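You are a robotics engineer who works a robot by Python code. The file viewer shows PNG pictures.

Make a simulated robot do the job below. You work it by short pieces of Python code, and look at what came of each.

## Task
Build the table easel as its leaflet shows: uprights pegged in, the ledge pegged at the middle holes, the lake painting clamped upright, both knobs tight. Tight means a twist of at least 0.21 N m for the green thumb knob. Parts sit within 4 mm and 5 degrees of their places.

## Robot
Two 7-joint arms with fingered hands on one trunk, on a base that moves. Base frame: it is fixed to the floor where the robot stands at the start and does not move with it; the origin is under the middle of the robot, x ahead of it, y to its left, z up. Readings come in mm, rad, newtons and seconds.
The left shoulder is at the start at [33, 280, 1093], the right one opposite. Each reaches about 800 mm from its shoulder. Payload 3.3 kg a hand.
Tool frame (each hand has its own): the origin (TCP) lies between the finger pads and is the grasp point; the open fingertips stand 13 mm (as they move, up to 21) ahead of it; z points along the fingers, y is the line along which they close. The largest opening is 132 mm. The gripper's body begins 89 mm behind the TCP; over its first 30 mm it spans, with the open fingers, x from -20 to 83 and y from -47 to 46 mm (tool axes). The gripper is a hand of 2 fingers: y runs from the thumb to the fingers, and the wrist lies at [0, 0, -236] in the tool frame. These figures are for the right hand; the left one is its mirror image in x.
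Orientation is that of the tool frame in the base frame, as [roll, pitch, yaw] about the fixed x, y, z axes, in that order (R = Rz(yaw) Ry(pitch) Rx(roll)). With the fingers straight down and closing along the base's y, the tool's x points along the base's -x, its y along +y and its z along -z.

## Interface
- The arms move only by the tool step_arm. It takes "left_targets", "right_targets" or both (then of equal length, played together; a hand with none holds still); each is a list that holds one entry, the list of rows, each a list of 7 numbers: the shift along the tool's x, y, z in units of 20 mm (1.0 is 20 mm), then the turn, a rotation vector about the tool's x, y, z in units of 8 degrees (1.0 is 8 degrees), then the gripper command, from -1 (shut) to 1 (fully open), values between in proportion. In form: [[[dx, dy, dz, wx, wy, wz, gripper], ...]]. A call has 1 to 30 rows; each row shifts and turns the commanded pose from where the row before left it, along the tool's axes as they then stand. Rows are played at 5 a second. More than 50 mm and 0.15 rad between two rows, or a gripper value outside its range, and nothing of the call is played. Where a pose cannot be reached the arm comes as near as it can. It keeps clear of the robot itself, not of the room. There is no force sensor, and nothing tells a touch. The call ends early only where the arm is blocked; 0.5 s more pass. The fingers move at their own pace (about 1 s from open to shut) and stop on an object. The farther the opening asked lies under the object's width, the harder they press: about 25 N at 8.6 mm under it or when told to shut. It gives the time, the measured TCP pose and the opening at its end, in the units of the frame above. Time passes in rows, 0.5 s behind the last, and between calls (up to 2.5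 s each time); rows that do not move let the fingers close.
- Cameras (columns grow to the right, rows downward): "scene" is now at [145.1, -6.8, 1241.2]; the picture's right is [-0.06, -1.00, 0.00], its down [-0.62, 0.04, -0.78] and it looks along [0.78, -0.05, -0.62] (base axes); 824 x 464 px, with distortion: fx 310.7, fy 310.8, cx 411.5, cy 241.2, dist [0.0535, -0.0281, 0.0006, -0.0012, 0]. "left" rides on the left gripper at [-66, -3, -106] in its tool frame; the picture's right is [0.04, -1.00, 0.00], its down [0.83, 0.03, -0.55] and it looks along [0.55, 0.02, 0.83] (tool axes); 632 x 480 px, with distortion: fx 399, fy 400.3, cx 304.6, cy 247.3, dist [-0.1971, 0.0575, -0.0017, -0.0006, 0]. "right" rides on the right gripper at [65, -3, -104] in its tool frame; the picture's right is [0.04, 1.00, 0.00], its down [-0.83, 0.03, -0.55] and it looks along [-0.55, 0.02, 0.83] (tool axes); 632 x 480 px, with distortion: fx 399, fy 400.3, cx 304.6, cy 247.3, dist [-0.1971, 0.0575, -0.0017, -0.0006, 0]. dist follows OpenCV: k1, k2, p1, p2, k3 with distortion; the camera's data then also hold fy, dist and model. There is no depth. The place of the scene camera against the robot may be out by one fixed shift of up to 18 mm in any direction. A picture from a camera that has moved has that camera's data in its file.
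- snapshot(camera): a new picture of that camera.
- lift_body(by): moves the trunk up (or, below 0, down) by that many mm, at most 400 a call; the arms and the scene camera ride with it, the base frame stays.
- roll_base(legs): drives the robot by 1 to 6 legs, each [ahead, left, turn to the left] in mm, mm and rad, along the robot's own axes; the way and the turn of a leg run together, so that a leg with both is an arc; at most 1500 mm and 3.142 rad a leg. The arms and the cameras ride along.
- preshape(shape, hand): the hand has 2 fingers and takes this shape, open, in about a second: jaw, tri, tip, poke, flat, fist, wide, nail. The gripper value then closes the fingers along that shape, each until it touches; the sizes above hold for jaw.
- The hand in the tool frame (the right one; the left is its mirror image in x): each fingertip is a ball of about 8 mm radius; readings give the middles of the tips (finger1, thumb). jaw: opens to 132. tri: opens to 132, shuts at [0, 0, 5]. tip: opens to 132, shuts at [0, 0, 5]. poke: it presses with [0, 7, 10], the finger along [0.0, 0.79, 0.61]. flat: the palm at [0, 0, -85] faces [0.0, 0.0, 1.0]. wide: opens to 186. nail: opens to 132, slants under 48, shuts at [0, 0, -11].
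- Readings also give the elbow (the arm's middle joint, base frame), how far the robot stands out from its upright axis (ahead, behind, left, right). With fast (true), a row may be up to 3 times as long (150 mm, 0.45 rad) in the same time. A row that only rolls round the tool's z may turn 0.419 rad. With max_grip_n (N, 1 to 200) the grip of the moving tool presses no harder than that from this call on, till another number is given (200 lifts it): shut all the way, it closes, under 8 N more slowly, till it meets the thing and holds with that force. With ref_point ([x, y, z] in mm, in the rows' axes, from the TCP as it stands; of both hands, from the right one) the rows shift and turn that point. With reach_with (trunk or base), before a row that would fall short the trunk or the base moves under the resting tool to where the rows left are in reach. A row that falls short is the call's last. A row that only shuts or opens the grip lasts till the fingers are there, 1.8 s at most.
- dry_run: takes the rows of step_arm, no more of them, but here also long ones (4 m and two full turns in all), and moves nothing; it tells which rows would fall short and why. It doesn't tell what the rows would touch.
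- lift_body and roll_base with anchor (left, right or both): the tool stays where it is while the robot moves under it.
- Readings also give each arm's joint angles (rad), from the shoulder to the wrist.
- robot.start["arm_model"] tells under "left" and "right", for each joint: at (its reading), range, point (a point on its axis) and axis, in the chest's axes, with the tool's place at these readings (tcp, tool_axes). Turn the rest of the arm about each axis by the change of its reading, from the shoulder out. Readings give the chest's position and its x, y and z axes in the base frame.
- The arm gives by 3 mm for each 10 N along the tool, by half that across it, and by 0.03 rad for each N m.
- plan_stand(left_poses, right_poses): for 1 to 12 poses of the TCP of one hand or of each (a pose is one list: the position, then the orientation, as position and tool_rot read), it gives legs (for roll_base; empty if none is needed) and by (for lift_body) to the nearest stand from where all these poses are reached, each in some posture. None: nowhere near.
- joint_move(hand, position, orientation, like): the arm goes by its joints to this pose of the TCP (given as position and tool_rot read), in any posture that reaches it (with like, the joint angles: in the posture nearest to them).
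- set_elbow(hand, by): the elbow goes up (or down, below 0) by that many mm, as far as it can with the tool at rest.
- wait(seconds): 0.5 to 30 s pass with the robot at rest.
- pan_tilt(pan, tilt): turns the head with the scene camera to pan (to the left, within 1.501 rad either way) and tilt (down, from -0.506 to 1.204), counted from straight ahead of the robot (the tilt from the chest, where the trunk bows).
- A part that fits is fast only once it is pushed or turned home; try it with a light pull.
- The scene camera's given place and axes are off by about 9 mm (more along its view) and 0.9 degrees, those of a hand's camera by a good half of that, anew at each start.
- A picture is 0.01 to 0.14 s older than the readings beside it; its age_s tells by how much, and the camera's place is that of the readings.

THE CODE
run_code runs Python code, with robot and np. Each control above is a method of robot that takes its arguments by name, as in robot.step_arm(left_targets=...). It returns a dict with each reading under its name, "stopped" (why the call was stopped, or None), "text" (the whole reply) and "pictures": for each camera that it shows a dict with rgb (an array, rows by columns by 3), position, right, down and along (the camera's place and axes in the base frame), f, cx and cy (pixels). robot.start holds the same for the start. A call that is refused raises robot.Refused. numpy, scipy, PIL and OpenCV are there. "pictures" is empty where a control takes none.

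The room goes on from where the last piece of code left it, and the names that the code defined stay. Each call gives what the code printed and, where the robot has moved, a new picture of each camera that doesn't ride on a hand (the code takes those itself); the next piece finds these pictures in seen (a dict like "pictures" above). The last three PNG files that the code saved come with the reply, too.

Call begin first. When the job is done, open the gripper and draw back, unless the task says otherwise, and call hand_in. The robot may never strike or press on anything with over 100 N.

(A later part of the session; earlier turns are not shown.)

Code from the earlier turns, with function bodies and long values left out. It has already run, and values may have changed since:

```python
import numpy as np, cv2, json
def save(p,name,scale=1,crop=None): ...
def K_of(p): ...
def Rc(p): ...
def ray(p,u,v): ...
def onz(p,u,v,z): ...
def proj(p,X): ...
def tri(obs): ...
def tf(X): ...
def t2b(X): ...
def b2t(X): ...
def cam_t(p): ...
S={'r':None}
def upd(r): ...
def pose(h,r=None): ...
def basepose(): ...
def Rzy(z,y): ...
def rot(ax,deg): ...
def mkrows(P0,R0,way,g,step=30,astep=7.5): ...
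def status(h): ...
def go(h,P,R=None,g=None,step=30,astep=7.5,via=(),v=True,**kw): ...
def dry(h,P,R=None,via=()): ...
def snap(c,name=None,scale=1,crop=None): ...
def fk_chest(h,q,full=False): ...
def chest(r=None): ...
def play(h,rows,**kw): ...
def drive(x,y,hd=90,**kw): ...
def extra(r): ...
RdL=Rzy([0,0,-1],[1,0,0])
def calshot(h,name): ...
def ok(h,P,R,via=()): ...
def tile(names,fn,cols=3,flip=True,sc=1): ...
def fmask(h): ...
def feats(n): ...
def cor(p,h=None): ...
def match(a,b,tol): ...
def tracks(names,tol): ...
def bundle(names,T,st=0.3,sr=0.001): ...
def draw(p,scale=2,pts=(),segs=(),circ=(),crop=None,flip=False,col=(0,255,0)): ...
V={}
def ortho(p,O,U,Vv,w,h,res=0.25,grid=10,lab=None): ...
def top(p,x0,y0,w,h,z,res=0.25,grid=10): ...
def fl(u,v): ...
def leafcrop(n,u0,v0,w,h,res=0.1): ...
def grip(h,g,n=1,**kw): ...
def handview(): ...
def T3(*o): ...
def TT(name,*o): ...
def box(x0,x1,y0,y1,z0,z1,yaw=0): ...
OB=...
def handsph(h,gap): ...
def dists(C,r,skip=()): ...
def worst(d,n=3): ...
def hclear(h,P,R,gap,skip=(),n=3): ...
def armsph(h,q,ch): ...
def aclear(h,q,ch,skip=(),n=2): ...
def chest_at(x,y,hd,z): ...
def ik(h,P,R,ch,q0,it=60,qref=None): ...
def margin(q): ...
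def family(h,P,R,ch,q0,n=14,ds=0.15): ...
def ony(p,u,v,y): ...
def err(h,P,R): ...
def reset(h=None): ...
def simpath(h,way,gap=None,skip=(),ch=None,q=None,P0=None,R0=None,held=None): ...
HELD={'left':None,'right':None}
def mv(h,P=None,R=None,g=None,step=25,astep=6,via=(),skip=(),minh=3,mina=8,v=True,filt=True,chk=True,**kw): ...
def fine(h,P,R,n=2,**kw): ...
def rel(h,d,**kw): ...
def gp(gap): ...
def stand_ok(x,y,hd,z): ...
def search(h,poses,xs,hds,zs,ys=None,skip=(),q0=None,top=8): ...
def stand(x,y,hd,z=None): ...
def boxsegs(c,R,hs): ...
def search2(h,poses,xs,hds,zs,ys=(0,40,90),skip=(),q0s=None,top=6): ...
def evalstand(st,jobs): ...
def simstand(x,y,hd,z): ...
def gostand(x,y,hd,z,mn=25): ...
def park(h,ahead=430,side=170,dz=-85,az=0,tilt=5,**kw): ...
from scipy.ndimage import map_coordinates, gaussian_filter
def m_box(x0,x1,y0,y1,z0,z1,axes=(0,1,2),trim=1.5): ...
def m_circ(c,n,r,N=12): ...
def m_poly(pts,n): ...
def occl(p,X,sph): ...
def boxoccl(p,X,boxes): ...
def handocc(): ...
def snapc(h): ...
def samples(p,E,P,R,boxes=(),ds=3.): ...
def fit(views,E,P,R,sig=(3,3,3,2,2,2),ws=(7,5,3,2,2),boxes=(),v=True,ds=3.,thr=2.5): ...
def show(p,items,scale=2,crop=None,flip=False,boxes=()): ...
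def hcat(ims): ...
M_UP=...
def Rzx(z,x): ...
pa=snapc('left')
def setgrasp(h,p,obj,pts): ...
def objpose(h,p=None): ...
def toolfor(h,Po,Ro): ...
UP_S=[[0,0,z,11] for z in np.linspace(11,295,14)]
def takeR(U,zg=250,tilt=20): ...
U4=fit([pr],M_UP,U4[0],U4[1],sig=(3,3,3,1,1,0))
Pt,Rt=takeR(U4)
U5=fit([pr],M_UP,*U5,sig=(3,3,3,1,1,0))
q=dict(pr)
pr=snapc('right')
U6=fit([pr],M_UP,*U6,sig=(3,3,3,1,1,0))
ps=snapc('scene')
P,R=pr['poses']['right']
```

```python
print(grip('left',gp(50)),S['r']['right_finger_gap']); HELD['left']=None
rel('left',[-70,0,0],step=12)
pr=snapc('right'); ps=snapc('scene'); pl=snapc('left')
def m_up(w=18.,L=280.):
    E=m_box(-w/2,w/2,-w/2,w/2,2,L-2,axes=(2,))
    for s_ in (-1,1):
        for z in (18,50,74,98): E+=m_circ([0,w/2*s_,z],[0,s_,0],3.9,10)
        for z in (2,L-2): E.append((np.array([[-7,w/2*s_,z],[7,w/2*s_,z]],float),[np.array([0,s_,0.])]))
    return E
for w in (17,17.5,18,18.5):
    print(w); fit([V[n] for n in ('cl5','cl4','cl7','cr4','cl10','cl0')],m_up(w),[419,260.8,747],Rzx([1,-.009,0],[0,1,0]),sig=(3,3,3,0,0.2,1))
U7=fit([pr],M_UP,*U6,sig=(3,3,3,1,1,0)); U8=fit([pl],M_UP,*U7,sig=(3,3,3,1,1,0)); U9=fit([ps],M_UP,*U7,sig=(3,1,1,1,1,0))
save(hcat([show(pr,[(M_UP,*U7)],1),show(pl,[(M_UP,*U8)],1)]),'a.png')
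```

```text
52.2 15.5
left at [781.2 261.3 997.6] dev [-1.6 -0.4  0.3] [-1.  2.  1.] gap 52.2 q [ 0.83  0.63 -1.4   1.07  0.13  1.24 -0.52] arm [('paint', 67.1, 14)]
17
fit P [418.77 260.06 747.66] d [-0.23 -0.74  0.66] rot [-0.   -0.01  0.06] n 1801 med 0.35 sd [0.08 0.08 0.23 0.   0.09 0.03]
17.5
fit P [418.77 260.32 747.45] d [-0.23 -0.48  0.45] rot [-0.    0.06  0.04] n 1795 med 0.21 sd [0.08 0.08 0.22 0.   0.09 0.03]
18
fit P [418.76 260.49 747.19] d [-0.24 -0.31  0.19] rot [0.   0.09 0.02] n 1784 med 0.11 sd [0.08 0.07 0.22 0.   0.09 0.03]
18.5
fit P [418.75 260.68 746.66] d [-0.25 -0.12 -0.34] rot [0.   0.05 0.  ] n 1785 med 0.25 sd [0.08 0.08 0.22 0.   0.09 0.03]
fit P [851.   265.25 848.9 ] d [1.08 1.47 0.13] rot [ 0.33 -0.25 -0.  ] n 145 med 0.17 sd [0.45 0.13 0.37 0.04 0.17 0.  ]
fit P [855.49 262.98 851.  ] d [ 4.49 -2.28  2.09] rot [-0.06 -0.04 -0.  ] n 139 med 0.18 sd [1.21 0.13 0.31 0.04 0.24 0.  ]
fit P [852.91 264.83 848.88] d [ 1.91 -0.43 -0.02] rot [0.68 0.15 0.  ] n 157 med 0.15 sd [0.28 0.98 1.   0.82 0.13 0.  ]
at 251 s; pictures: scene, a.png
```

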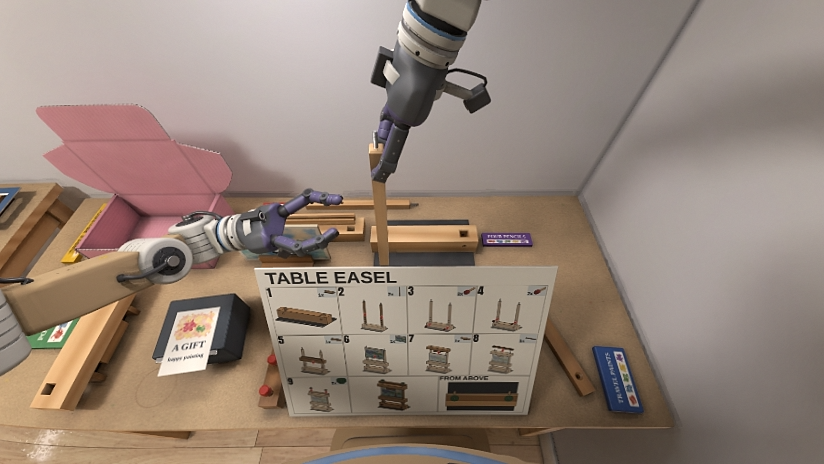

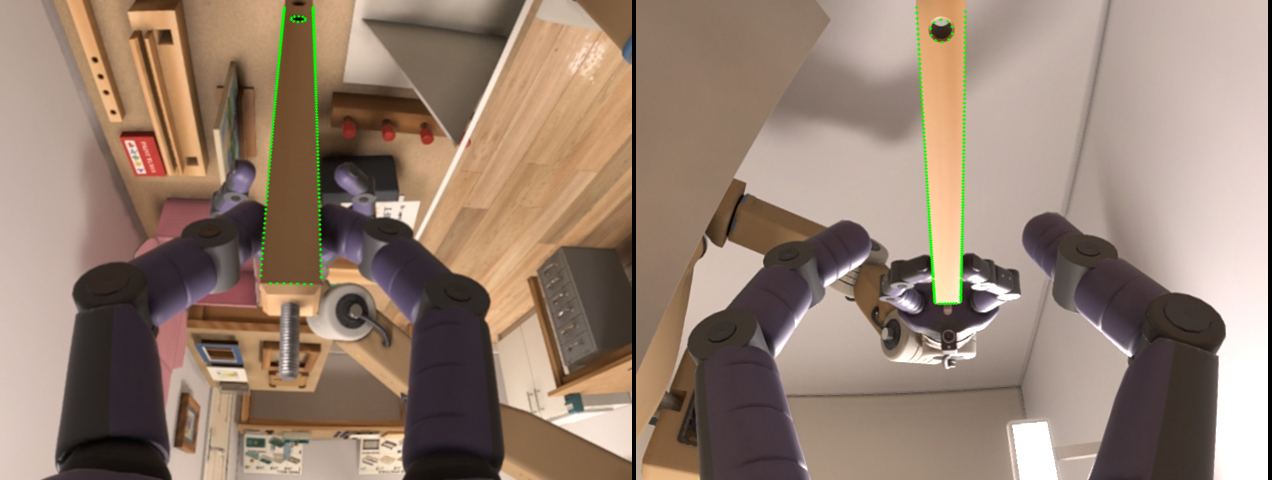

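```python
ZT=738.2
M_UP=m_up()
U=(U7[0]+[1.8,0,0.5],U7[1]); setgrasp('right',pr,U,UP_S)
# base frame: origin on the top face midway between the mortises
M_BASE=m_box(-125,125,-24,24,-45,0,axes=(0,1,2))
M_BASE=[e for e in M_BASE if not (e[0][:,2]<-44).all()]
for sx in (-95,95):
    M_BASE+=m_poly([[sx-11.4,-11.4,0],[sx+11.4,-11.4,0],[sx+11.4,11.4,0],[sx-11.4,11.4,0]],[0,0,1])
M_BASE+=m_poly([[-120,-62,-45.5],[120,-62,-45.5],[120,78,-45.5],[-120,78,-45.5]],[0,0,1])
def basebox(B): return [(B[0]+B[1]@[0,0,-22.5],B[1],np.array([125,24,22.5]))]
B=(np.array([937.3,377.9,788.]),rot('z',-0.6))
B=fit([V[n] for n in ('cr0','cr1','cr2','cr3','cr4','cr5','cr6','cr7')],M_BASE,*B,sig=(2,2,2,0,0,1),boxes=basebox(B))
save(hcat([show(pa,[(M_BASE,*B)],2,boxes=basebox(B),crop=(330,100,632,400)),show(V['cr3'],[(M_BASE,*B)],3,boxes=basebox(B),crop='auto')]),'b.png')
mv('left',[700,280,1030],rot('y',-25)@rot('z',-90)@RdL,g=1)
MR=B[0]+B[1]@[95,0,0]
Ru=B[1]@rot('z',0) if (objpose('right')[1]@rot('z',-90))[0,0]>0 else B[1]@rot('z',180)
Pt,Rt=toolfor('right',MR+[0,0,25],Ru); print(Pt,Rt)
mv('right',Pt+[0,0,40],Rt,step=15,astep=5)
fine('right',Pt,Rt,n=1,step=10)
mv('left',[860,340,900],rot('y',-25)@rot('z',-80)@RdL)
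pr=snapc('right'); pl=snapc('left')
Br=fit([pr],M_BASE,*B,sig=(3,3,1,0.1,0.1,1),boxes=basebox(B)); Ur=fit([pr],M_UP,*objpose('right',pr),sig=(3,3,3,1,1,0))
Bl=fit([pl],M_BASE,*B,sig=(3,3,1,0.1,0.1,1),boxes=basebox(B)); Ul=fit([pl],M_UP,*Ur,sig=(3,3,3,1,1,0))
print(Br[1].T@(Ur[0]-Br[0]),Bl[1].T@(Ul[0]-Bl[0]),Ur[1][:,2],Ul[1][:,2])
save(hcat([show(pr,[(M_UP,*Ur),(M_BASE,*Br)],1.5,boxes=basebox(B)),show(pl,[(M_UP,*Ul),(M_BASE,*Bl)],1.5,boxes=basebox(B))]),'a.png')
```

```text
grasp [ 88.   -5.6 237.5] ball centre in part [ -2.5   1.3 248.7]
fit P [937.6  376.59 791.19] d [ 0.3  -1.31  3.19] rot [ 0.    0.   -0.03] n 2562 med 0.22 sd [0.05 0.05 0.13 0.   0.   0.02]
left at [ 701.9  278.8 1030.8] dev [ 1.9 -1.2  0.8] [3. 1. 0.] gap 132.0 q [ 1.98  0.61 -2.05  1.56 -0.92  0.55 -0.48] arm [('lamp', 157.3, 12)]
[1030.111  375.082 1069.559] [[-0.012 -1.    -0.009]
 [-0.937  0.008  0.349]
 [-0.349  0.012 -0.937]]
right at [1029.1  376.3 1110.4] dev [-1.   1.2  0.8] [-1.  4. -5.] gap 15.5 q [ 2.12  0.08 -2.04  1.19 -1.2   0.34  1.15] arm [('lamp', 94.0, 12)]
right at [1030.4  375.  1069.4] dev [ 0.3 -0.1 -0.2] [-2. -1.  6.] gap 15.5 q [ 2.04  0.1  -2.03  1.26 -1.15  0.23  1.19] arm [('lamp', 126.9, 12)]
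left at [859.  339.7 900.3] dev [-1.  -0.3  0.3] [6. 0. 2.] gap 132.0 q [ 1.57 -0.02 -2.11  0.8  -0.75  0.59 -0.31] arm [('leaf', 151.5, 14)]
fit P [936.67 378.03 791.72] d [-0.92  1.44  0.53] rot [-0.02 -0.   -0.12] n 104 med 0.09 sd [0.57 0.4  0.88 0.09 0.1  0.11]
fit P [1030.92  378.67  816.05] d [-2.51  4.45 -0.77] rot [-0.09 -0.08  0.  ] n 148 med 0.25 sd [0.15 0.41 0.41 0.18 0.04 0.  ]
fit P [938.77 375.91 791.72] d [ 1.17 -0.68  0.53] rot [ 0.02  0.01 -0.12] n 356 med 0.12 sd [0.18 0.05 0.15 0.05 0.06 0.03]
fit P [1032.8   376.32  812.53] d [ 1.88 -2.35 -3.53] rot [0.24 0.44 0.  ] n 194 med 0.17 sd [1.54 0.26 0.95 0.14 0.79 0.  ]
[94.227  1.87  24.332] [94.013  1.644 20.814] [-0.001  0.003  1.   ] [ 0.007 -0.001  1.   ]
at 264 s; pictures: scene, b.png, a.png
```

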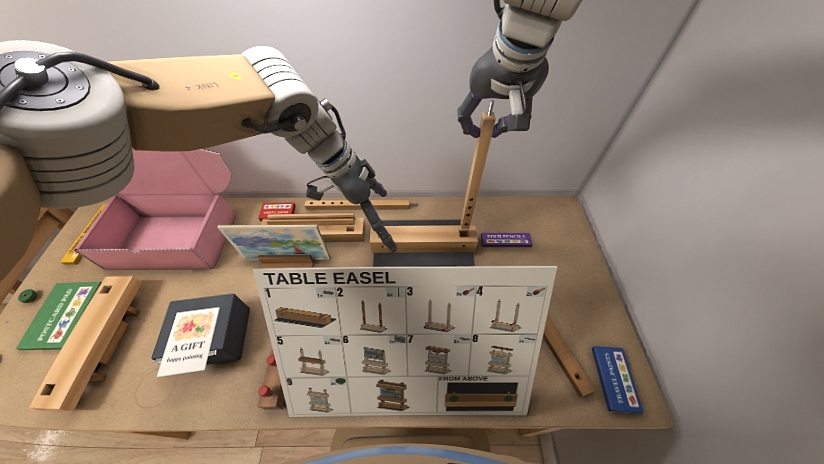

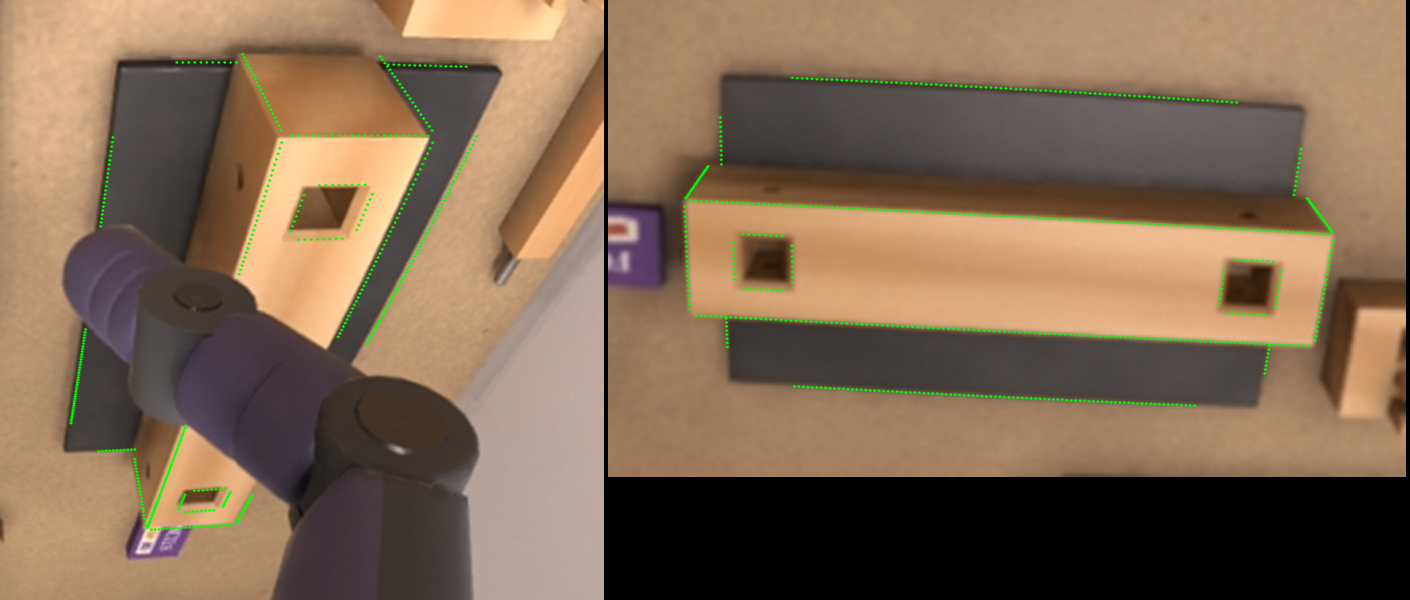

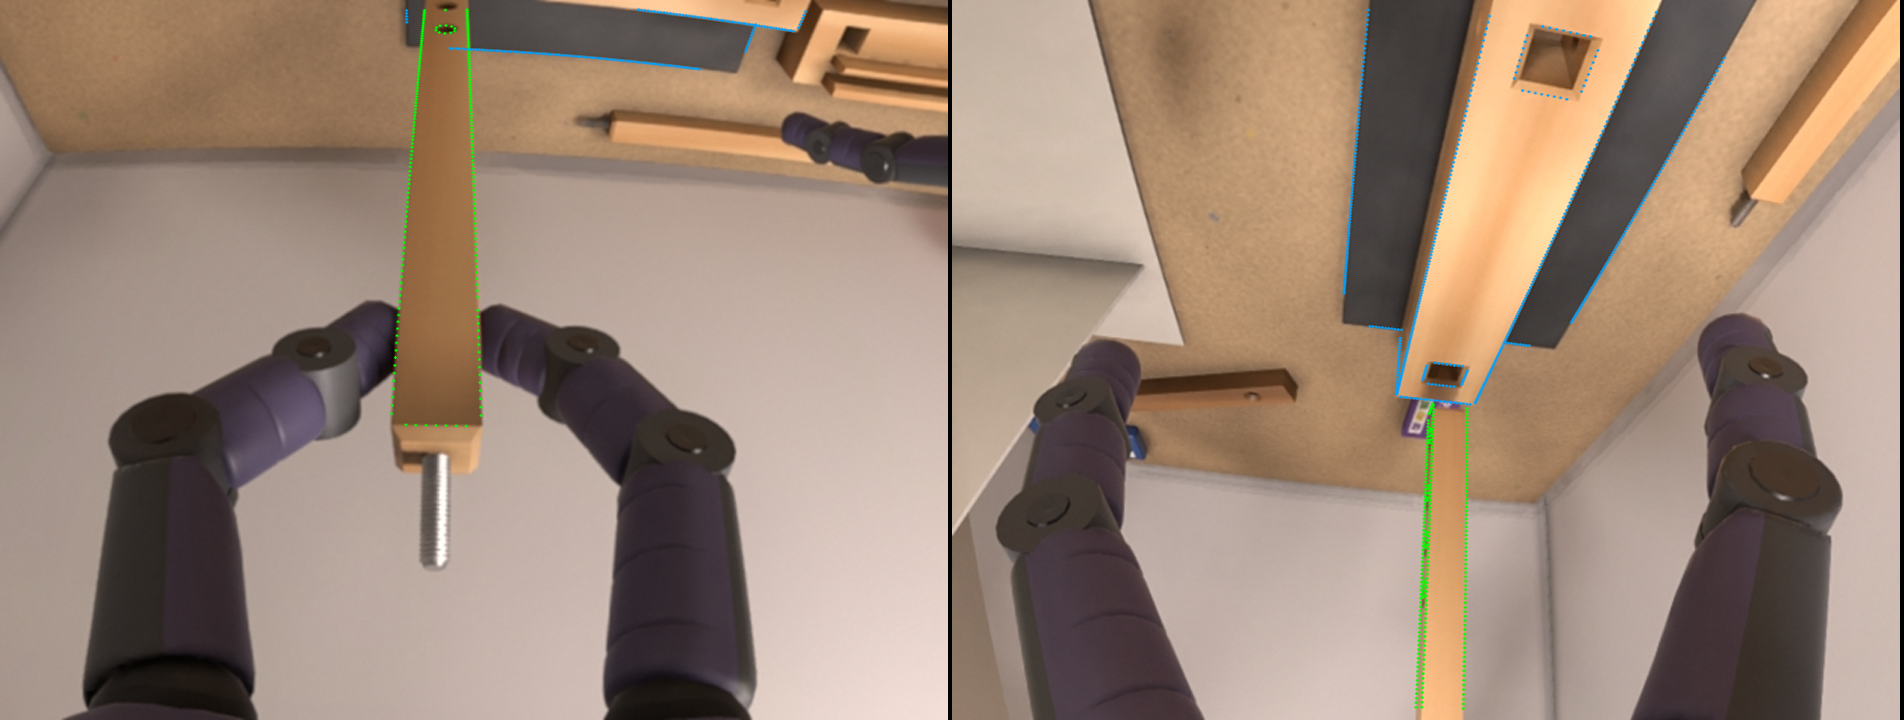

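```python
def m_base(H=48):
    E=[e for e in m_box(-125,125,-24,24,-H,0) if not (e[0][:,2]<-H+1).all()]
    for sx in (-95,95): E+=m_poly([[sx-11.4,-11.4,0],[sx+11.4,-11.4,0],[sx+11.4,11.4,0],[sx-11.4,11.4,0]],[0,0,1])
    return E+m_poly([[-120,-62,-H-.5],[120,-62,-H-.5],[120,78,-H-.5],[-120,78,-H-.5]],[0,0,1])
for H in (44,46,48,50): B_=fit([V[n] for n in ('cr0','cr1','cr2','cr3','cr4','cr5','cr6','cr7')],m_base(H),*B,sig=(2,2,2,0,0,1),boxes=basebox(B))
M_BASE=m_base(48); B=fit([V[n] for n in ('cr0','cr1','cr2','cr3','cr4','cr5','cr6','cr7')],M_BASE,*B,sig=(2,2,2,0,0,1),boxes=basebox(B))
OB['base']=box(812,1063,352,402,ZT,791.5)
rel('right',[0.9,-1.7,-17],step=6,filt=False,minh=0)
def lookup(cams=('right','left','scene')):
    ims=[]
    for c in cams:
        p=snapc(c); b=fit([p],M_BASE,*B,sig=(3,3,1,0.1,0.1,1),boxes=basebox(B)+[OB['leaf']],v=False)
        u=objpose('right',p); u=fit([p],M_UP,u[0]+(b[0]-B[0]),u[1],sig=(2,2,2,1,1,0),v=False,boxes=basebox(B))
        print(c,'base',b[0].round(1),'rel',(b[1].T@(u[0]-b[0])).round(1),'axis',u[1][:,2])
        if c!='right':
            uv=proj(p,u[0])[0]; s=45 if c=='left' else 30; crop=(uv[0]-s,uv[1]-s,uv[0]+s,uv[1]+s)
            ims+=[draw(p,int(270/s),crop=crop)]
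    save(hcat(ims),'a.png')
lookup()
```

```text
fit P [937.62 376.62 790.77] d [ 0.02  0.03 -0.42] rot [-0.  0.  0.] n 2556 med 0.29 sd [0.05 0.05 0.13 0.   0.   0.02]
fit P [937.59 376.51 791.69] d [-0.01 -0.07  0.51] rot [0.   0.   0.01] n 2550 med 0.25 sd [0.05 0.05 0.13 0.   0.   0.02]
fit P [937.59 376.43 792.14] d [-0.01 -0.16  0.96] rot [0.   0.   0.03] n 2556 med 0.33 sd [0.06 0.06 0.15 0.   0.   0.02]
fit P [937.58 376.65 791.56] d [-0.02  0.07  0.37] rot [0.   0.   0.02] n 2553 med 0.32 sd [0.06 0.05 0.15 0.   0.   0.02]
fit P [937.59 376.43 792.14] d [-0.01 -0.16  0.96] rot [0.   0.   0.03] n 2556 med 0.33 sd [0.06 0.06 0.15 0.   0.   0.02]
right at [1031.6  373.1 1053.1] dev [ 0.5 -0.2  0.6] [-1.  1.  4.] gap 15.5 q [ 2.01  0.12 -2.04  1.29 -1.13  0.2   1.21] arm [('wallR', 130.6, 2)]
right base [938.4 376.1 793.3] rel [93.9  1.   4.3] axis [-0.     0.004  1.   ]
left base [938.2 375.7 792.6] rel [96.7  0.4  7.4] axis [ 0.002 -0.001  1.   ]
scene base [937.3 376.  791.8] rel [94.1  0.4  7.6] axis [-0.001 -0.004  1.   ]
at 266 s; pictures: scene, a.png
```

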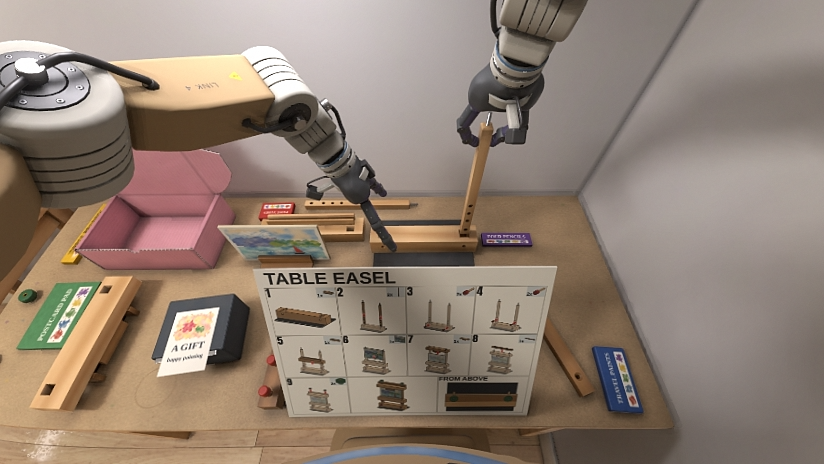

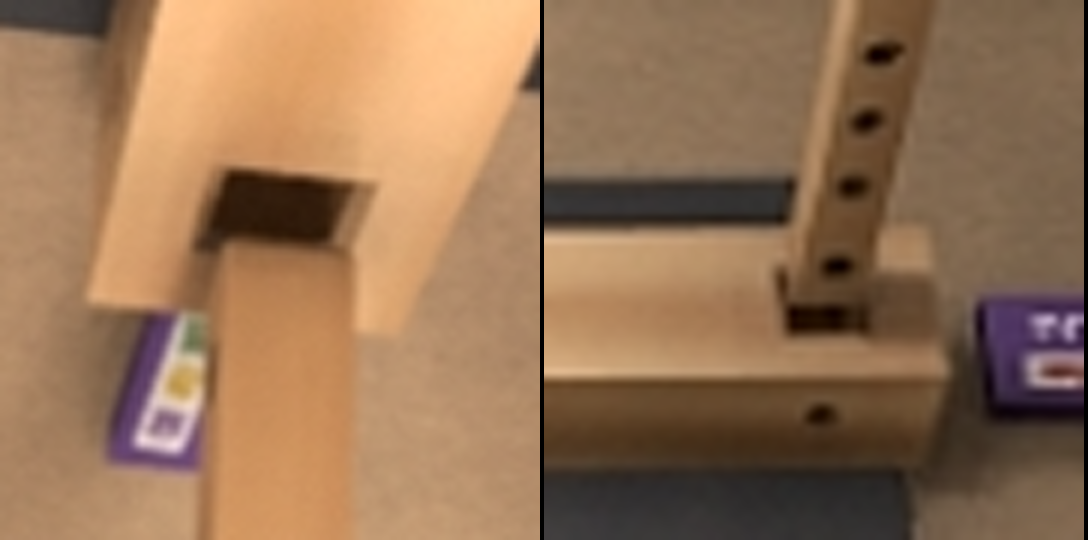

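```python
rel('right',[0.8,-0.4,-3],step=3,filt=False,chk=False)
for i in range(7):
    d=rel('right',[0,0,-5],step=2.5,filt=False,chk=False)
    if d[2]>2.2: break
lookup()
```

```text
right at [1032.1  371.2 1050. ] dev [ 0.1 -1.7  0.5] [-1.  1.  4.] gap 15.5 q [ 2.02  0.12 -2.06  1.31 -1.1   0.2   1.23] arm [('wallR', 130.5, 2)]
right at [1031.3  373.1 1045.5] dev [-0.6  0.1  1. ] [-1.  1.  4.] gap 15.5 q [ 2.01  0.11 -2.07  1.3  -1.1   0.19  1.23] arm [('wallR', 130.8, 2)]
right at [1031.1  371.6 1040.3] dev [-0.8 -1.4  0.8] [-1.  1.  4.] gap 15.5 q [ 2.    0.11 -2.07  1.31 -1.1   0.18  1.23] arm [('wallR', 130.8, 2)]
right at [1031.5  372.2 1034.3] dev [-0.4 -0.8 -0.2] [-1.  1.  4.] gap 15.5 q [ 1.99  0.11 -2.07  1.31 -1.09  0.17  1.23] arm [('wallR', 130.7, 2)]
right at [1030.5  372.  1030. ] dev [-1.5 -0.9  0.5] [1. 3. 3.] gap 15.5 q [ 1.98  0.11 -2.07  1.31 -1.08  0.16  1.24] arm [('wallR', 130.8, 2)]
right at [1030.6  371.1 1024.7] dev [-1.4 -1.8  0.2] [-1.  2.  5.] gap 15.4 q [ 1.97  0.12 -2.07  1.32 -1.08  0.15  1.24] arm [('wallR', 130.6, 2)]
right at [1031.   372.6 1020. ] dev [-1.  -0.3  0.5] [-1.  2.  5.] gap 15.4 q [ 1.96  0.12 -2.08  1.32 -1.07  0.14  1.24] arm [('wallR', 130.5, 2)]
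right at [1030.6  371.9 1015. ] dev [-1.4 -1.1  0.5] [2. 3. 3.] gap 15.4 q [ 1.95  0.12 -2.08  1.32 -1.07  0.13  1.24] arm [('wallR', 130.4, 2)]
right base [938.2 376.6 792.3] rel [ 94.5   1.  -32. ] axis [-0.005 -0.005  1.   ]
left base [938.3 375.7 792.5] rel [ 95.    0.1 -30.7] axis [ 0.012 -0.007  1.   ]
scene base [937.2 376.1 791.5] rel [ 94.6  -0.2 -29.5] axis [-0.001  0.     1.   ]
at 271 s; pictures: scene, a.png
```

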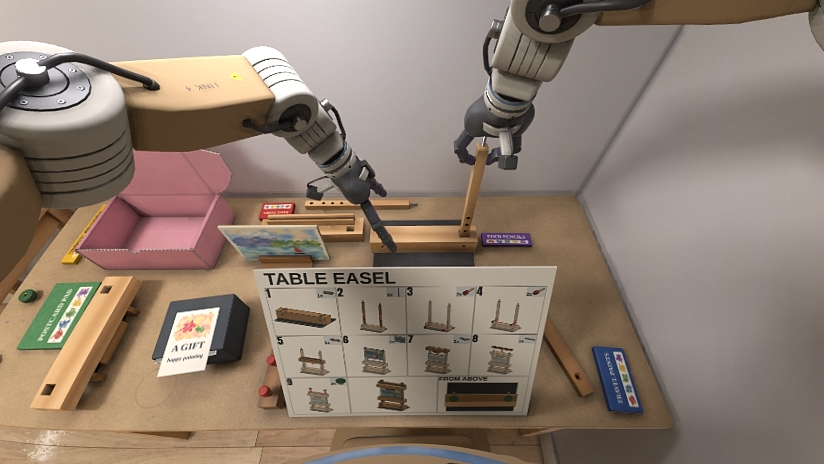

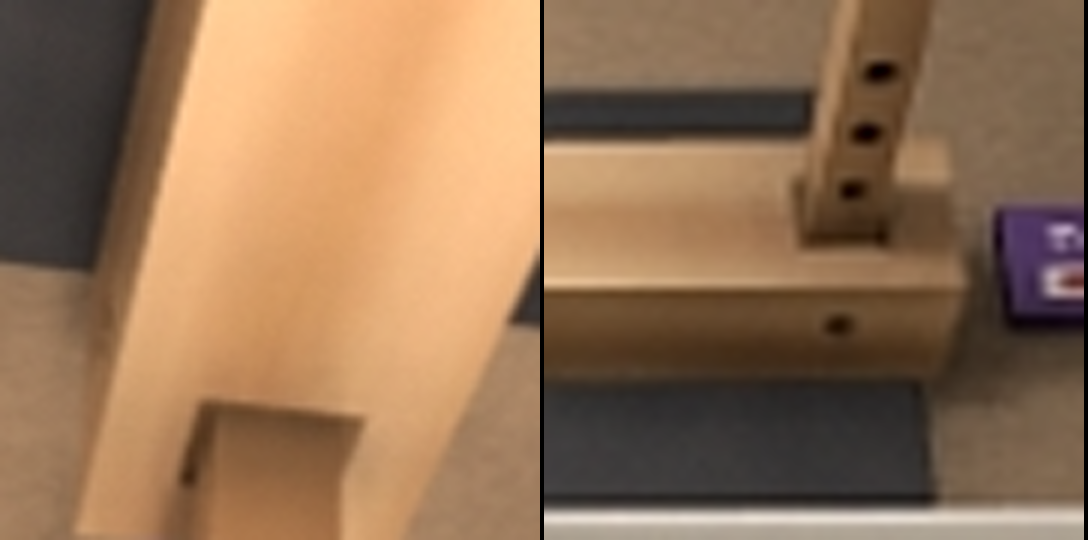

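```python
for i in range(7):
    d=rel('right',[0,0,-2],step=2,filt=False,chk=False)
    if d[2]>3.0: break
lookup()
```

```text
right at [1031.1  370.5 1013.1] dev [-0.8 -2.5  0.6] [2. 3. 3.] gap 15.4 q [ 1.94  0.12 -2.08  1.32 -1.07  0.13  1.24] arm [('wallR', 130.4, 2)]
right at [1031.1  371.7 1011.1] dev [-0.8 -1.3  0.6] [2. 3. 3.] gap 15.4 q [ 1.94  0.12 -2.08  1.32 -1.06  0.12  1.24] arm [('wallR', 130.4, 2)]
right at [1032.   370.4 1009.3] dev [ 0.1 -2.5  0.8] [2. 3. 3.] gap 15.5 q [ 1.94  0.12 -2.08  1.32 -1.06  0.12  1.24] arm [('wallR', 130.4, 2)]
right at [1031.3  370.5 1009.2] dev [-0.6 -2.5  2.7] [2. 3. 3.] gap 15.5 q [ 1.93  0.12 -2.08  1.32 -1.06  0.11  1.24] arm [('wallR', 130.4, 2)]
right at [1032.   371.9 1008.3] dev [ 0.1 -1.1  3.8] [6. 3. 3.] gap 15.9 q [ 1.93  0.12 -2.08  1.31 -1.06  0.11  1.24] arm [('wallR', 131.6, 2)]
right base [937.7 377.6 793.3] rel [ 94.8   0.9 -38.5] axis [-0.004 -0.004  1.   ]
left base [938.2 375.7 792.6] rel [ 96.4   0.3 -37.4] axis [ 0.005 -0.006  1.   ]
scene base [937.3 376.  791.6] rel [ 95.    0.9 -36.7] axis [-0.006 -0.011  1.   ]
at 274 s; pictures: scene, a.png
```

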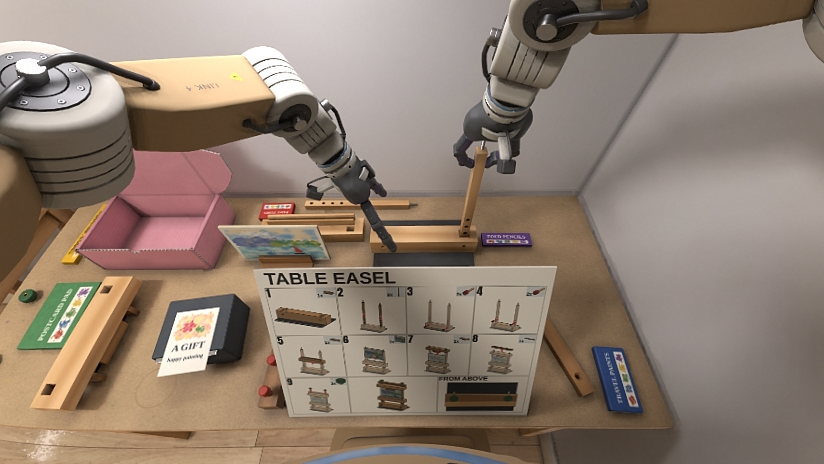

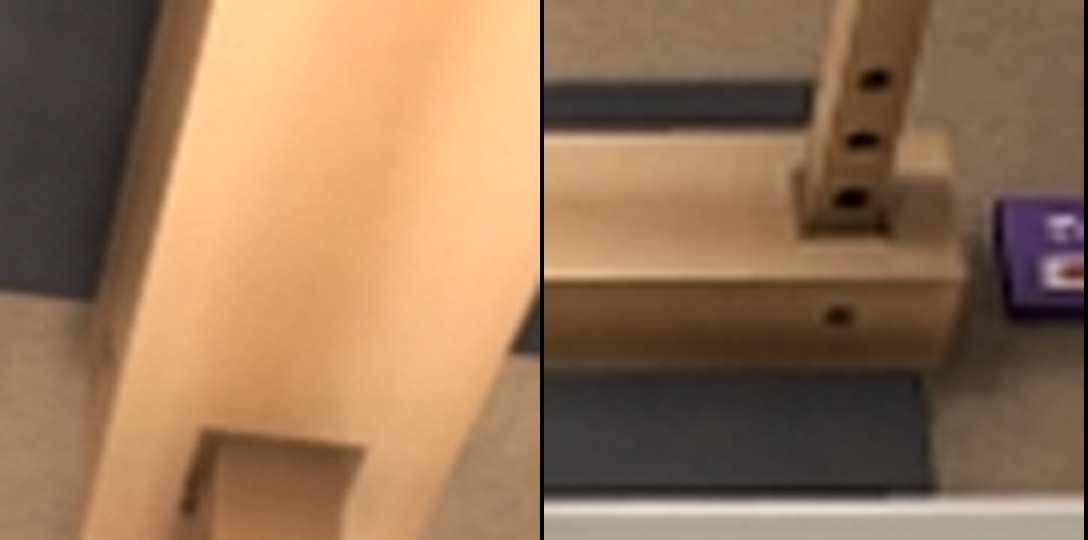

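```python
rel('right',[0.5,1.5,3],step=3,filt=False,chk=False)
grip('right',gp(50)); HELD['right']=None
rel('right',[0,-30,90],step=15)
OB['upR']=box(1023,1042,366,385,791,1058)
pr=snapc('right'); pl=snapc('left'); ps=snapc('scene')
U0_=(B[0]+B[1]@[95,0,-36],B[1])
for p in (pr,pl,ps):
    u=fit([p],M_UP,*U0_,sig=(2,2,2,1,1,0),boxes=basebox(B)); print(u[1][:,2])
mv('left',[720,290,1030],rot('y',-15)@rot('z',-60)@RdL)
save(hcat([pr['rgb'],pl['rgb']]),'a.png')
```

```text
right at [1032.   372.5 1009.7] dev [-0.4 -1.9  2.2] [-1.  2.  3.] gap 15.9 q [ 1.93  0.12 -2.08  1.31 -1.06  0.12  1.23] arm [('wallR', 131.5, 2)]
right at [1031.6  342.4 1099.1] dev [-0.8 -2.1  1.6] [2. 4. 4.] gap 51.4 q [ 2.14  0.17 -1.99  1.45 -1.2   0.24  1.3 ] arm [('lamp', 117.9, 12)]
fit P [1032.15  376.07  752.15] d [-0.44  0.64 -3.99] rot [-0.21  0.08  0.  ] n 139 med 0.2 sd [0.21 0.43 1.08 0.19 0.06 0.  ]
[0.001 0.004 1.   ]
fit P [1033.37  374.82  756.68] d [ 0.78 -0.62  0.54] rot [-0.07  0.44  0.  ] n 202 med 0.12 sd [1.48 0.27 0.95 0.12 0.66 0.  ]
[0.008 0.001 1.   ]
fit P [1032.11  375.6   755.37] d [-0.48  0.16 -0.77] rot [ 0.37 -0.11  0.  ] n 280 med 0.13 sd [0.44 1.14 1.6  0.36 0.14 0.  ]
[-0.002 -0.006  1.   ]
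left at [ 717.7  293.1 1030.3] dev [-2.3  3.1  0.3] [-4. -6. -0.] gap 132.0 q [ 1.96  0.41 -1.98  1.41 -1.13  0.52  0.02] arm [('lamp', 137.7, 12)]
at 281 s; pictures: scene, a.png
```

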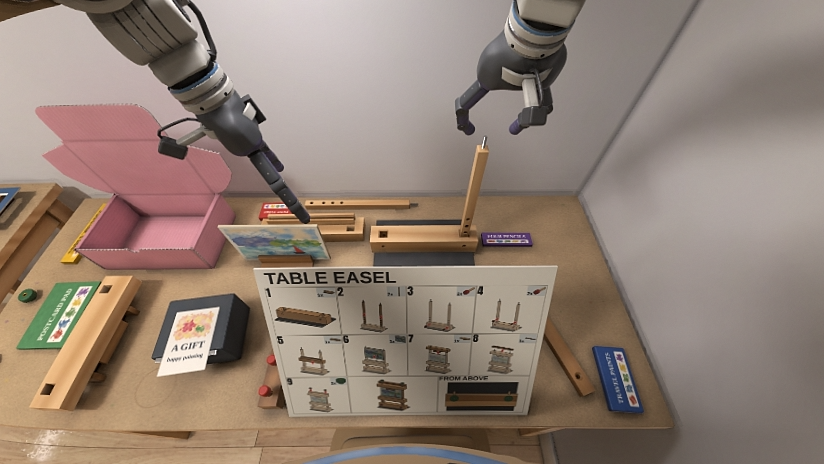

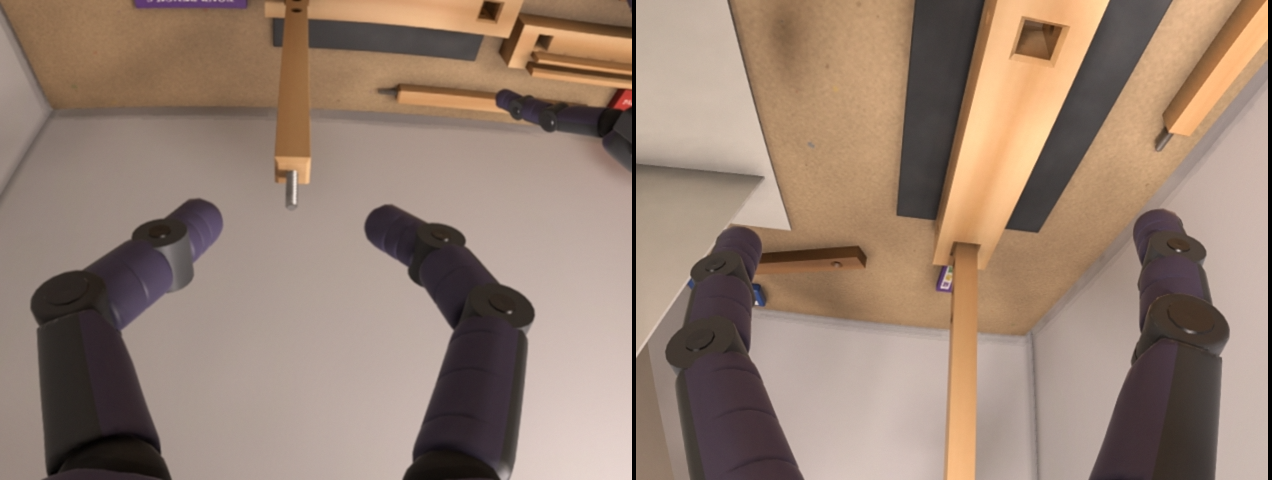

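```python
def corner_rays(p,guess=(1378,552)):
    zs=np.linspace(790,1150,12); out=[]; g=gaussian_filter(p['rgb'].astype(float).mean(2),1.0)
    for z in zs:
        uv=proj(p,[*guess,z])[0]; t=proj(p,[*guess,z+5])[0]-uv; t/=np.linalg.norm(t); n=np.array([-t[1],t[0]])
        if not(20<uv[0]<g.shape[1]-20 and 8<uv[1]<g.shape[0]-8): continue
        s=np.arange(-12,12,.25); q=uv+s[:,None]*n; v=map_coordinates(g,[q[:,1],q[:,0]],order=1); j=v.argmin()
        if 5<j<len(s)-5 and v.min()>90: out.append(ray(p,*q[j]))
    return out
A=np.zeros((2,2));b=np.zeros(2)
for p in (V['cr2'],V['cr6'],V['sc2'],pr,pl,ps,V['cr0']):
    rs=corner_rays(p); print(len(rs),[round(float(o[1]+d[1]/d[0]*(1378-o[0])),1) for o,d in rs])
    for o,d in rs:
        n=np.array([-d[1],d[0]]);n/=np.linalg.norm(n);A+=np.outer(n,n);b+=n*(n@o[:2])
print(np.linalg.solve(A,b))
UB=fit([V[n] for n in ('cr0','cr1','cr4','cr5','cr3')],M_UP,[626,510,747.2],Rzx([1,-.009,0],[0,1,0]),sig=(3,3,1,0,0.1,1)); print(UB[1][:,2])
```

```text
9 [551.0, 551.0, 550.1, 550.6, 550.7, 550.7, 550.0, 549.6, 549.7]
0 []
7 [551.1, 551.2, 552.0, 552.0, 552.0, 551.3, 552.0]
2 [549.9, 549.6]
6 [554.2, 554.2, 553.3, 553.7, 554.1, 554.4]
12 [550.1, 548.2, 549.3, 548.5, 549.5, 549.6, 548.9, 549.0, 549.1, 548.5, 549.4, 547.5]
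0 []
[1383.334  555.931]
fit P [625.98 510.36 746.73] d [-0.02  0.36 -0.47] rot [ 0.    0.05 -0.1 ] n 1530 med 0.15 sd [0.21 0.24 0.38 0.   0.09 0.06]
[ 1.    -0.011 -0.001]
at 281 s; pictures: none, as the robot has not moved
```

```python
OB['wall']=box(-2000,2000,551,700,0,2500)
del OB['ledge']; OB['ledge']=box(539,790,394,446,ZT,769); OB['rail']=box(558,768,421,446,769,790)
OB['foot']=box(817,1059,315,457,ZT,744)
Rg=rot('x',18)@RdL; Pg=np.array([776,532,752.5])-5*Rg[:,2]
print(hclear('left',Pg,Rg,90,n=4),hclear('left',Pg-[0,30,0],Rg,90,n=4))
for t in (0,10,15):
    Rp=rot('y',-t)@rot('z',-90)@RdL; Pp=np.array([807,485,751.3])-5*Rp[:,2]; print(t,hclear('left',Pp,Rp,27,n=5))
Rp=rot('y',-10)@rot('z',-90)@RdL
o=search2('left',[(Pg,Rg),(Pp,Rp),(Pp+[0,0,200],Rp)],range(600,1000,80),[0,15,30,45],[1100,1180,1260],ys=(0,),q0s=[[1.5,.6,-2.1,1.3,-0.8,0,1.2]],top=8)
```

```text
[('table', 5.2, 0), ('wall', 10.7, 0), ('rail', 45.2, 29), ('base', 52.7, 30)] [('table', 5.2, 0), ('rail', 29.7, 15), ('foot', 35.7, 3), ('ledge', 37.2, 13)]
0 [('wall', 3.3, 15), ('table', 4.0, 0), ('foot', 5.7, 0), ('ledge', 6.5, 3), ('base', 21.6, 6)]
10 [('wall', 3.3, 15), ('ledge', 3.5, 4), ('table', 4.0, 0), ('foot', 5.7, 0), ('rail', 19.8, 6)]
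15 [('ledge', 1.4, 4), ('wall', 3.3, 15), ('table', 4.0, 0), ('foot', 5.7, 0), ('rail', 15.7, 6)]
16.1 (600, -184, 15, 1260) 0.12 16.1 [ 1.25  0.96 -2.17  0.93 -0.69 -0.01  1.49] [ 1.33  0.97 -2.45  0.91 -0.34  0.43  0.09] [ 2.12  1.24 -2.42  1.29 -1.12  0.29 -0.19]
14.7 (680, -184, 15, 1260) 0.07 16.1 [ 1.28  1.2  -2.25  1.23 -0.58 -0.14  1.46] [ 1.38  1.2  -2.48  1.16 -0.31  0.3  -0.04] [ 2.23  1.56 -2.23  1.45 -1.39  0.07 -0.37]
11.9 (760, -198, 30, 1260) 0.06 16.0 [ 1.27  0.96 -2.2   1.   -0.61 -0.03  1.28] [ 1.36  0.92 -2.51  0.91 -0.31  0.48 -0.1 ] [ 2.14  1.17 -2.48  1.31 -1.07  0.37 -0.37]
11.4 (680, -198, 30, 1180) 0.06 16.1 [ 1.53  0.87 -2.17  1.03 -0.89 -0.03  1.31] [ 1.64  0.84 -2.51  0.99 -0.57  0.49 -0.09] [ 2.2   0.89 -2.48  1.12 -1.16  0.57 -0.31]
11.2 (680, -198, 30, 1260) 0.06 16.1 [ 1.23  0.67 -2.19  0.62 -0.7   0.14  1.31] [ 1.26  0.66 -2.5   0.58 -0.33  0.65  0.03] [ 1.99  0.9  -2.51  1.13 -0.91  0.52 -0.2 ]
10.9 (680, -198, 30, 1100) 0.05 16.1 [ 1.8   0.98 -2.15  1.22 -1.11 -0.07  1.31] [ 1.95  0.94 -2.49  1.18 -0.83  0.45 -0.18] [ 2.35  0.79 -2.48  0.95 -1.41  0.68 -0.49]
9.2 (600, -184, 15, 1180) 0.05 16.1 [ 1.57  1.15 -2.18  1.23 -0.92 -0.13  1.46] [ 1.72  1.15 -2.47  1.2  -0.65  0.32 -0.06] [ 2.35  1.22 -2.34  1.26 -1.42  0.29 -0.28]
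8.4 (840, -198, 30, 1260) 0.04 16.0 [ 1.29  1.17 -2.29  1.16 -0.49 -0.07  1.22] [ 1.37  1.12 -2.52  1.05 -0.27  0.43 -0.23] [ 2.24  1.45 -2.36  1.35 -1.31  0.21 -0.62]
at 281 s; pictures: none, as the robot has not moved
```

```python
park('right',dz=-100,ahead=400,side=190); park('left',ahead=400,side=220,dz=-110,az=0)
gostand(740,-200,28,1250)
grip('left',gp(85))
s=simpath('left',[([800,380,1000],Rg),([776,500,900],Rg),(Pg,Rg)]); print(s)
print(ok('left',Pg,Rg,via=[([800,380,1000],Rg),([776,500,900],Rg)]))
```

```text
right at [1086.3  229.2 1158.9] dev [-1.6  0.3 -0.3] [ 2. -9. -6.] gap 50.9 q [ 2.45  0.32 -2.07  1.72 -1.25  0.69  1.33] arm [('wallR', 77.2, 7)]
left at [ 680.8  228.4 1149.9] dev [ 2.8 -1.3  0.2] [5. 8. 7.] gap 132.0 q [ 2.44  0.38 -2.09  1.75 -1.26  0.65  1.3 ] arm [('lamp', 103.4, 13)]
[('l:lamp', 31.6, 41), ('r:wallR', 74.0, 41), ('r:lamp', 116.9, 48), ('l:leaf', 130.8, 0)]
base (array([ 733.669, -199.565]), np.float64(27.435605857601786)) chest [ 741.972 -197.271 1249.8  ]
L [ 991.926  173.683 1142.   ] R [1178.187 -187.939 1149.4  ]
{'hand': [('table', 5.2, 0), ('wall', 10.7, 0), ('rail', 45.2, 29)], 'arm': [('lamp', 39.5, 7), ('wall', 43.6, 14)], 'err': np.float64(0.0), 'margin': np.float64(0.0), 'q': array([ 1.418,  0.944, -2.473,  1.071, -0.529,  0.02 ,  1.458])}
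(True, 'every row is in reach\nleft fingertips at the last pose, as now bent (base frame): [[1465.0, 186.0, 753.0], [1373.0, 229.0, 753.0]]')
at 292 s; pictures: scene
```

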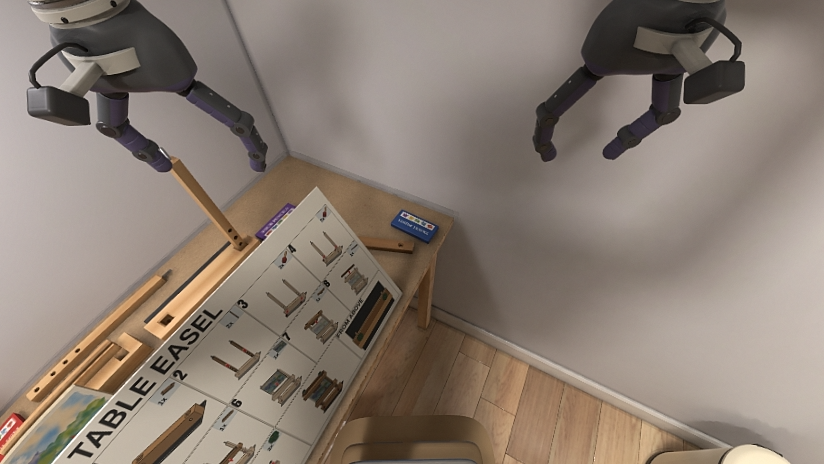

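```python
mv('left',[860,280,1080],rot('x',10)@rot('z',-35)@RdL)
mv('left',[790,400,950],Rg)
mv('left',[776,495,830],Rg,step=15)
p=snapc('left'); u=fit([p],M_UP,*UB,sig=(3,3,1,0,0.1,1))
save(show(p,[(M_UP,*u)],2),'a.png')
```

```text
left at [ 860.6  278.7 1079.1] dev [ 0.6 -1.3 -0.9] [ 1.  3. -1.] gap 85.7 q [ 2.53  0.78 -2.28  2.19 -1.36  0.39  1.68] arm [('lamp', 33.0, 7)]
left at [789.  400.7 948.4] dev [-1.   0.7 -1.6] [-3.  6.  6.] gap 85.7 q [ 2.22  1.2  -2.42  2.08 -1.35 -0.22  1.9 ] arm [('wall', 144.9, 7)]
left at [777.1 495.6 831.2] dev [1.1 0.6 1.2] [-2. -6. -4.] gap 85.7 q [ 1.62  1.22 -2.19  1.5  -0.92 -0.26  1.37] arm [('wall', 79.2, 14)]
fit P [626.28 510.35 747.43] d [ 0.31 -0.01  0.7 ] rot [ 0.   -0.02 -0.1 ] n 316 med 0.13 sd [0.17 0.23 0.31 0.   0.08 0.06]
at 300 s; pictures: scene, a.png
```

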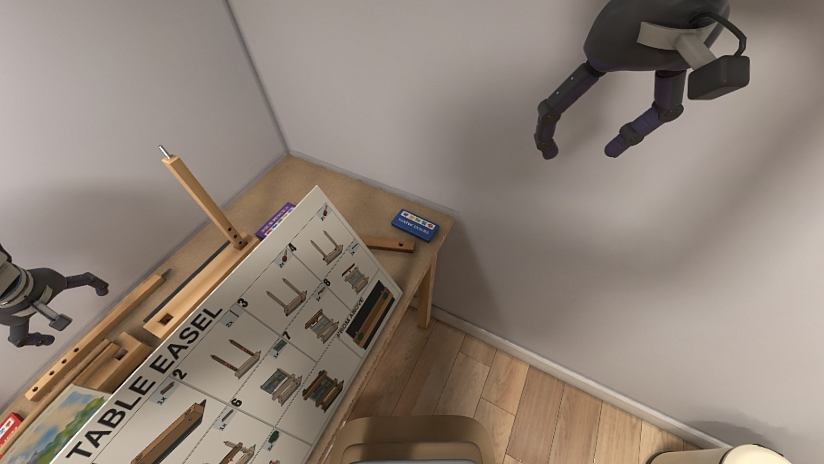

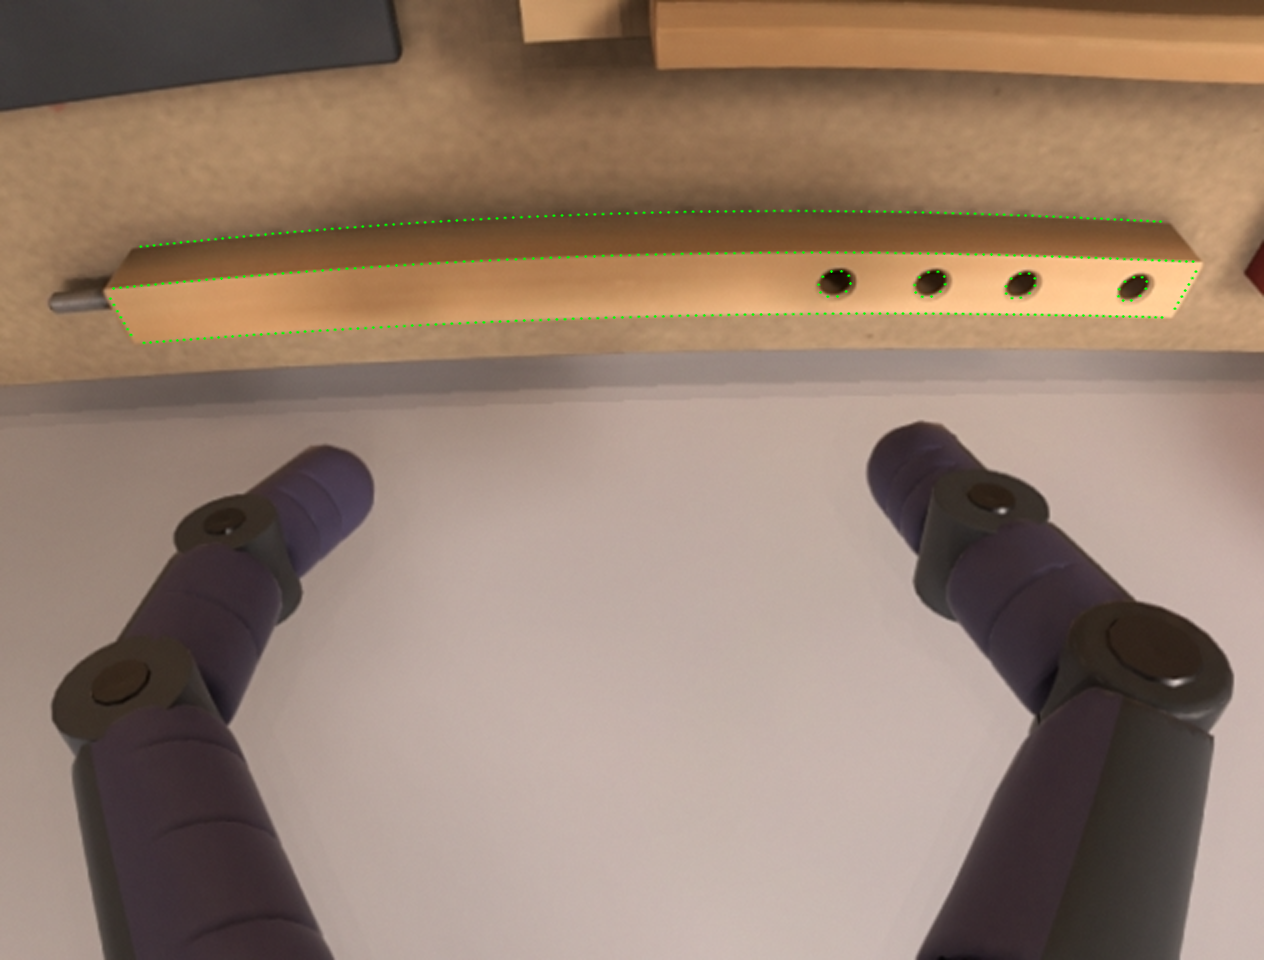

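```python
Pg=np.array([772,532,752.5])-5*Rg[:,2]
fine('left',Pg+[0,-4,25],Rg,n=1,step=12)
mv('left',Pg,Rg,step=5)
a=snapc('left')
rel('left',[0,-6,0],step=3,filt=False)
rel('left',[14,-20,0],step=3,filt=False)
p=snapc('left'); u=fit([p],M_UP,UB[0]+[12,-21,0],UB[1],sig=(8,4,1,0,0.1,2),ws=(14,10,7,5,3,2))
print(u[0]+178*u[1][:,2])
save(hcat([a['rgb'],show(p,[(M_UP,*u)],1)]),'a.png')
```

```text
left at [772.2 525.7 782.6] dev [ 0.2 -0.8  0.3] [ 4. -2.  7.] gap 85.7 q [ 1.35  1.12 -2.08  1.2  -0.75 -0.16  1.26] arm [('wall', 50.4, 14)]
left at [770.2 529.5 756. ] dev [-1.8 -0.9 -1.3] [-1.  2.  3.] gap 85.7 q [ 1.26  1.05 -2.08  1.08 -0.68 -0.11  1.25] arm [('wall', 45.6, 14)]
left at [771.5 523.8 758.2] dev [ 0.3 -0.2  1.5] [ 2. -0. -2.] gap 85.7 q [ 1.26  1.07 -2.08  1.12 -0.69 -0.14  1.26] arm [('wall', 51.5, 14)]
left at [785.  504.6 757.3] dev [-0.2  0.6  0.6] [ 0. -0.  0.] gap 85.7 q [ 1.27  1.06 -2.05  1.2  -0.72 -0.2   1.32] arm [('wall', 71.7, 14)]
fit P [637.69 486.   746.99] d [-0.29 -3.35  0.26] rot [0.   0.02 0.88] n 220 med 0.19 sd [0.25 0.3  0.28 0.   0.08 0.09]
[815.684 486.818 746.781]
at 306 s; pictures: scene, a.png
```

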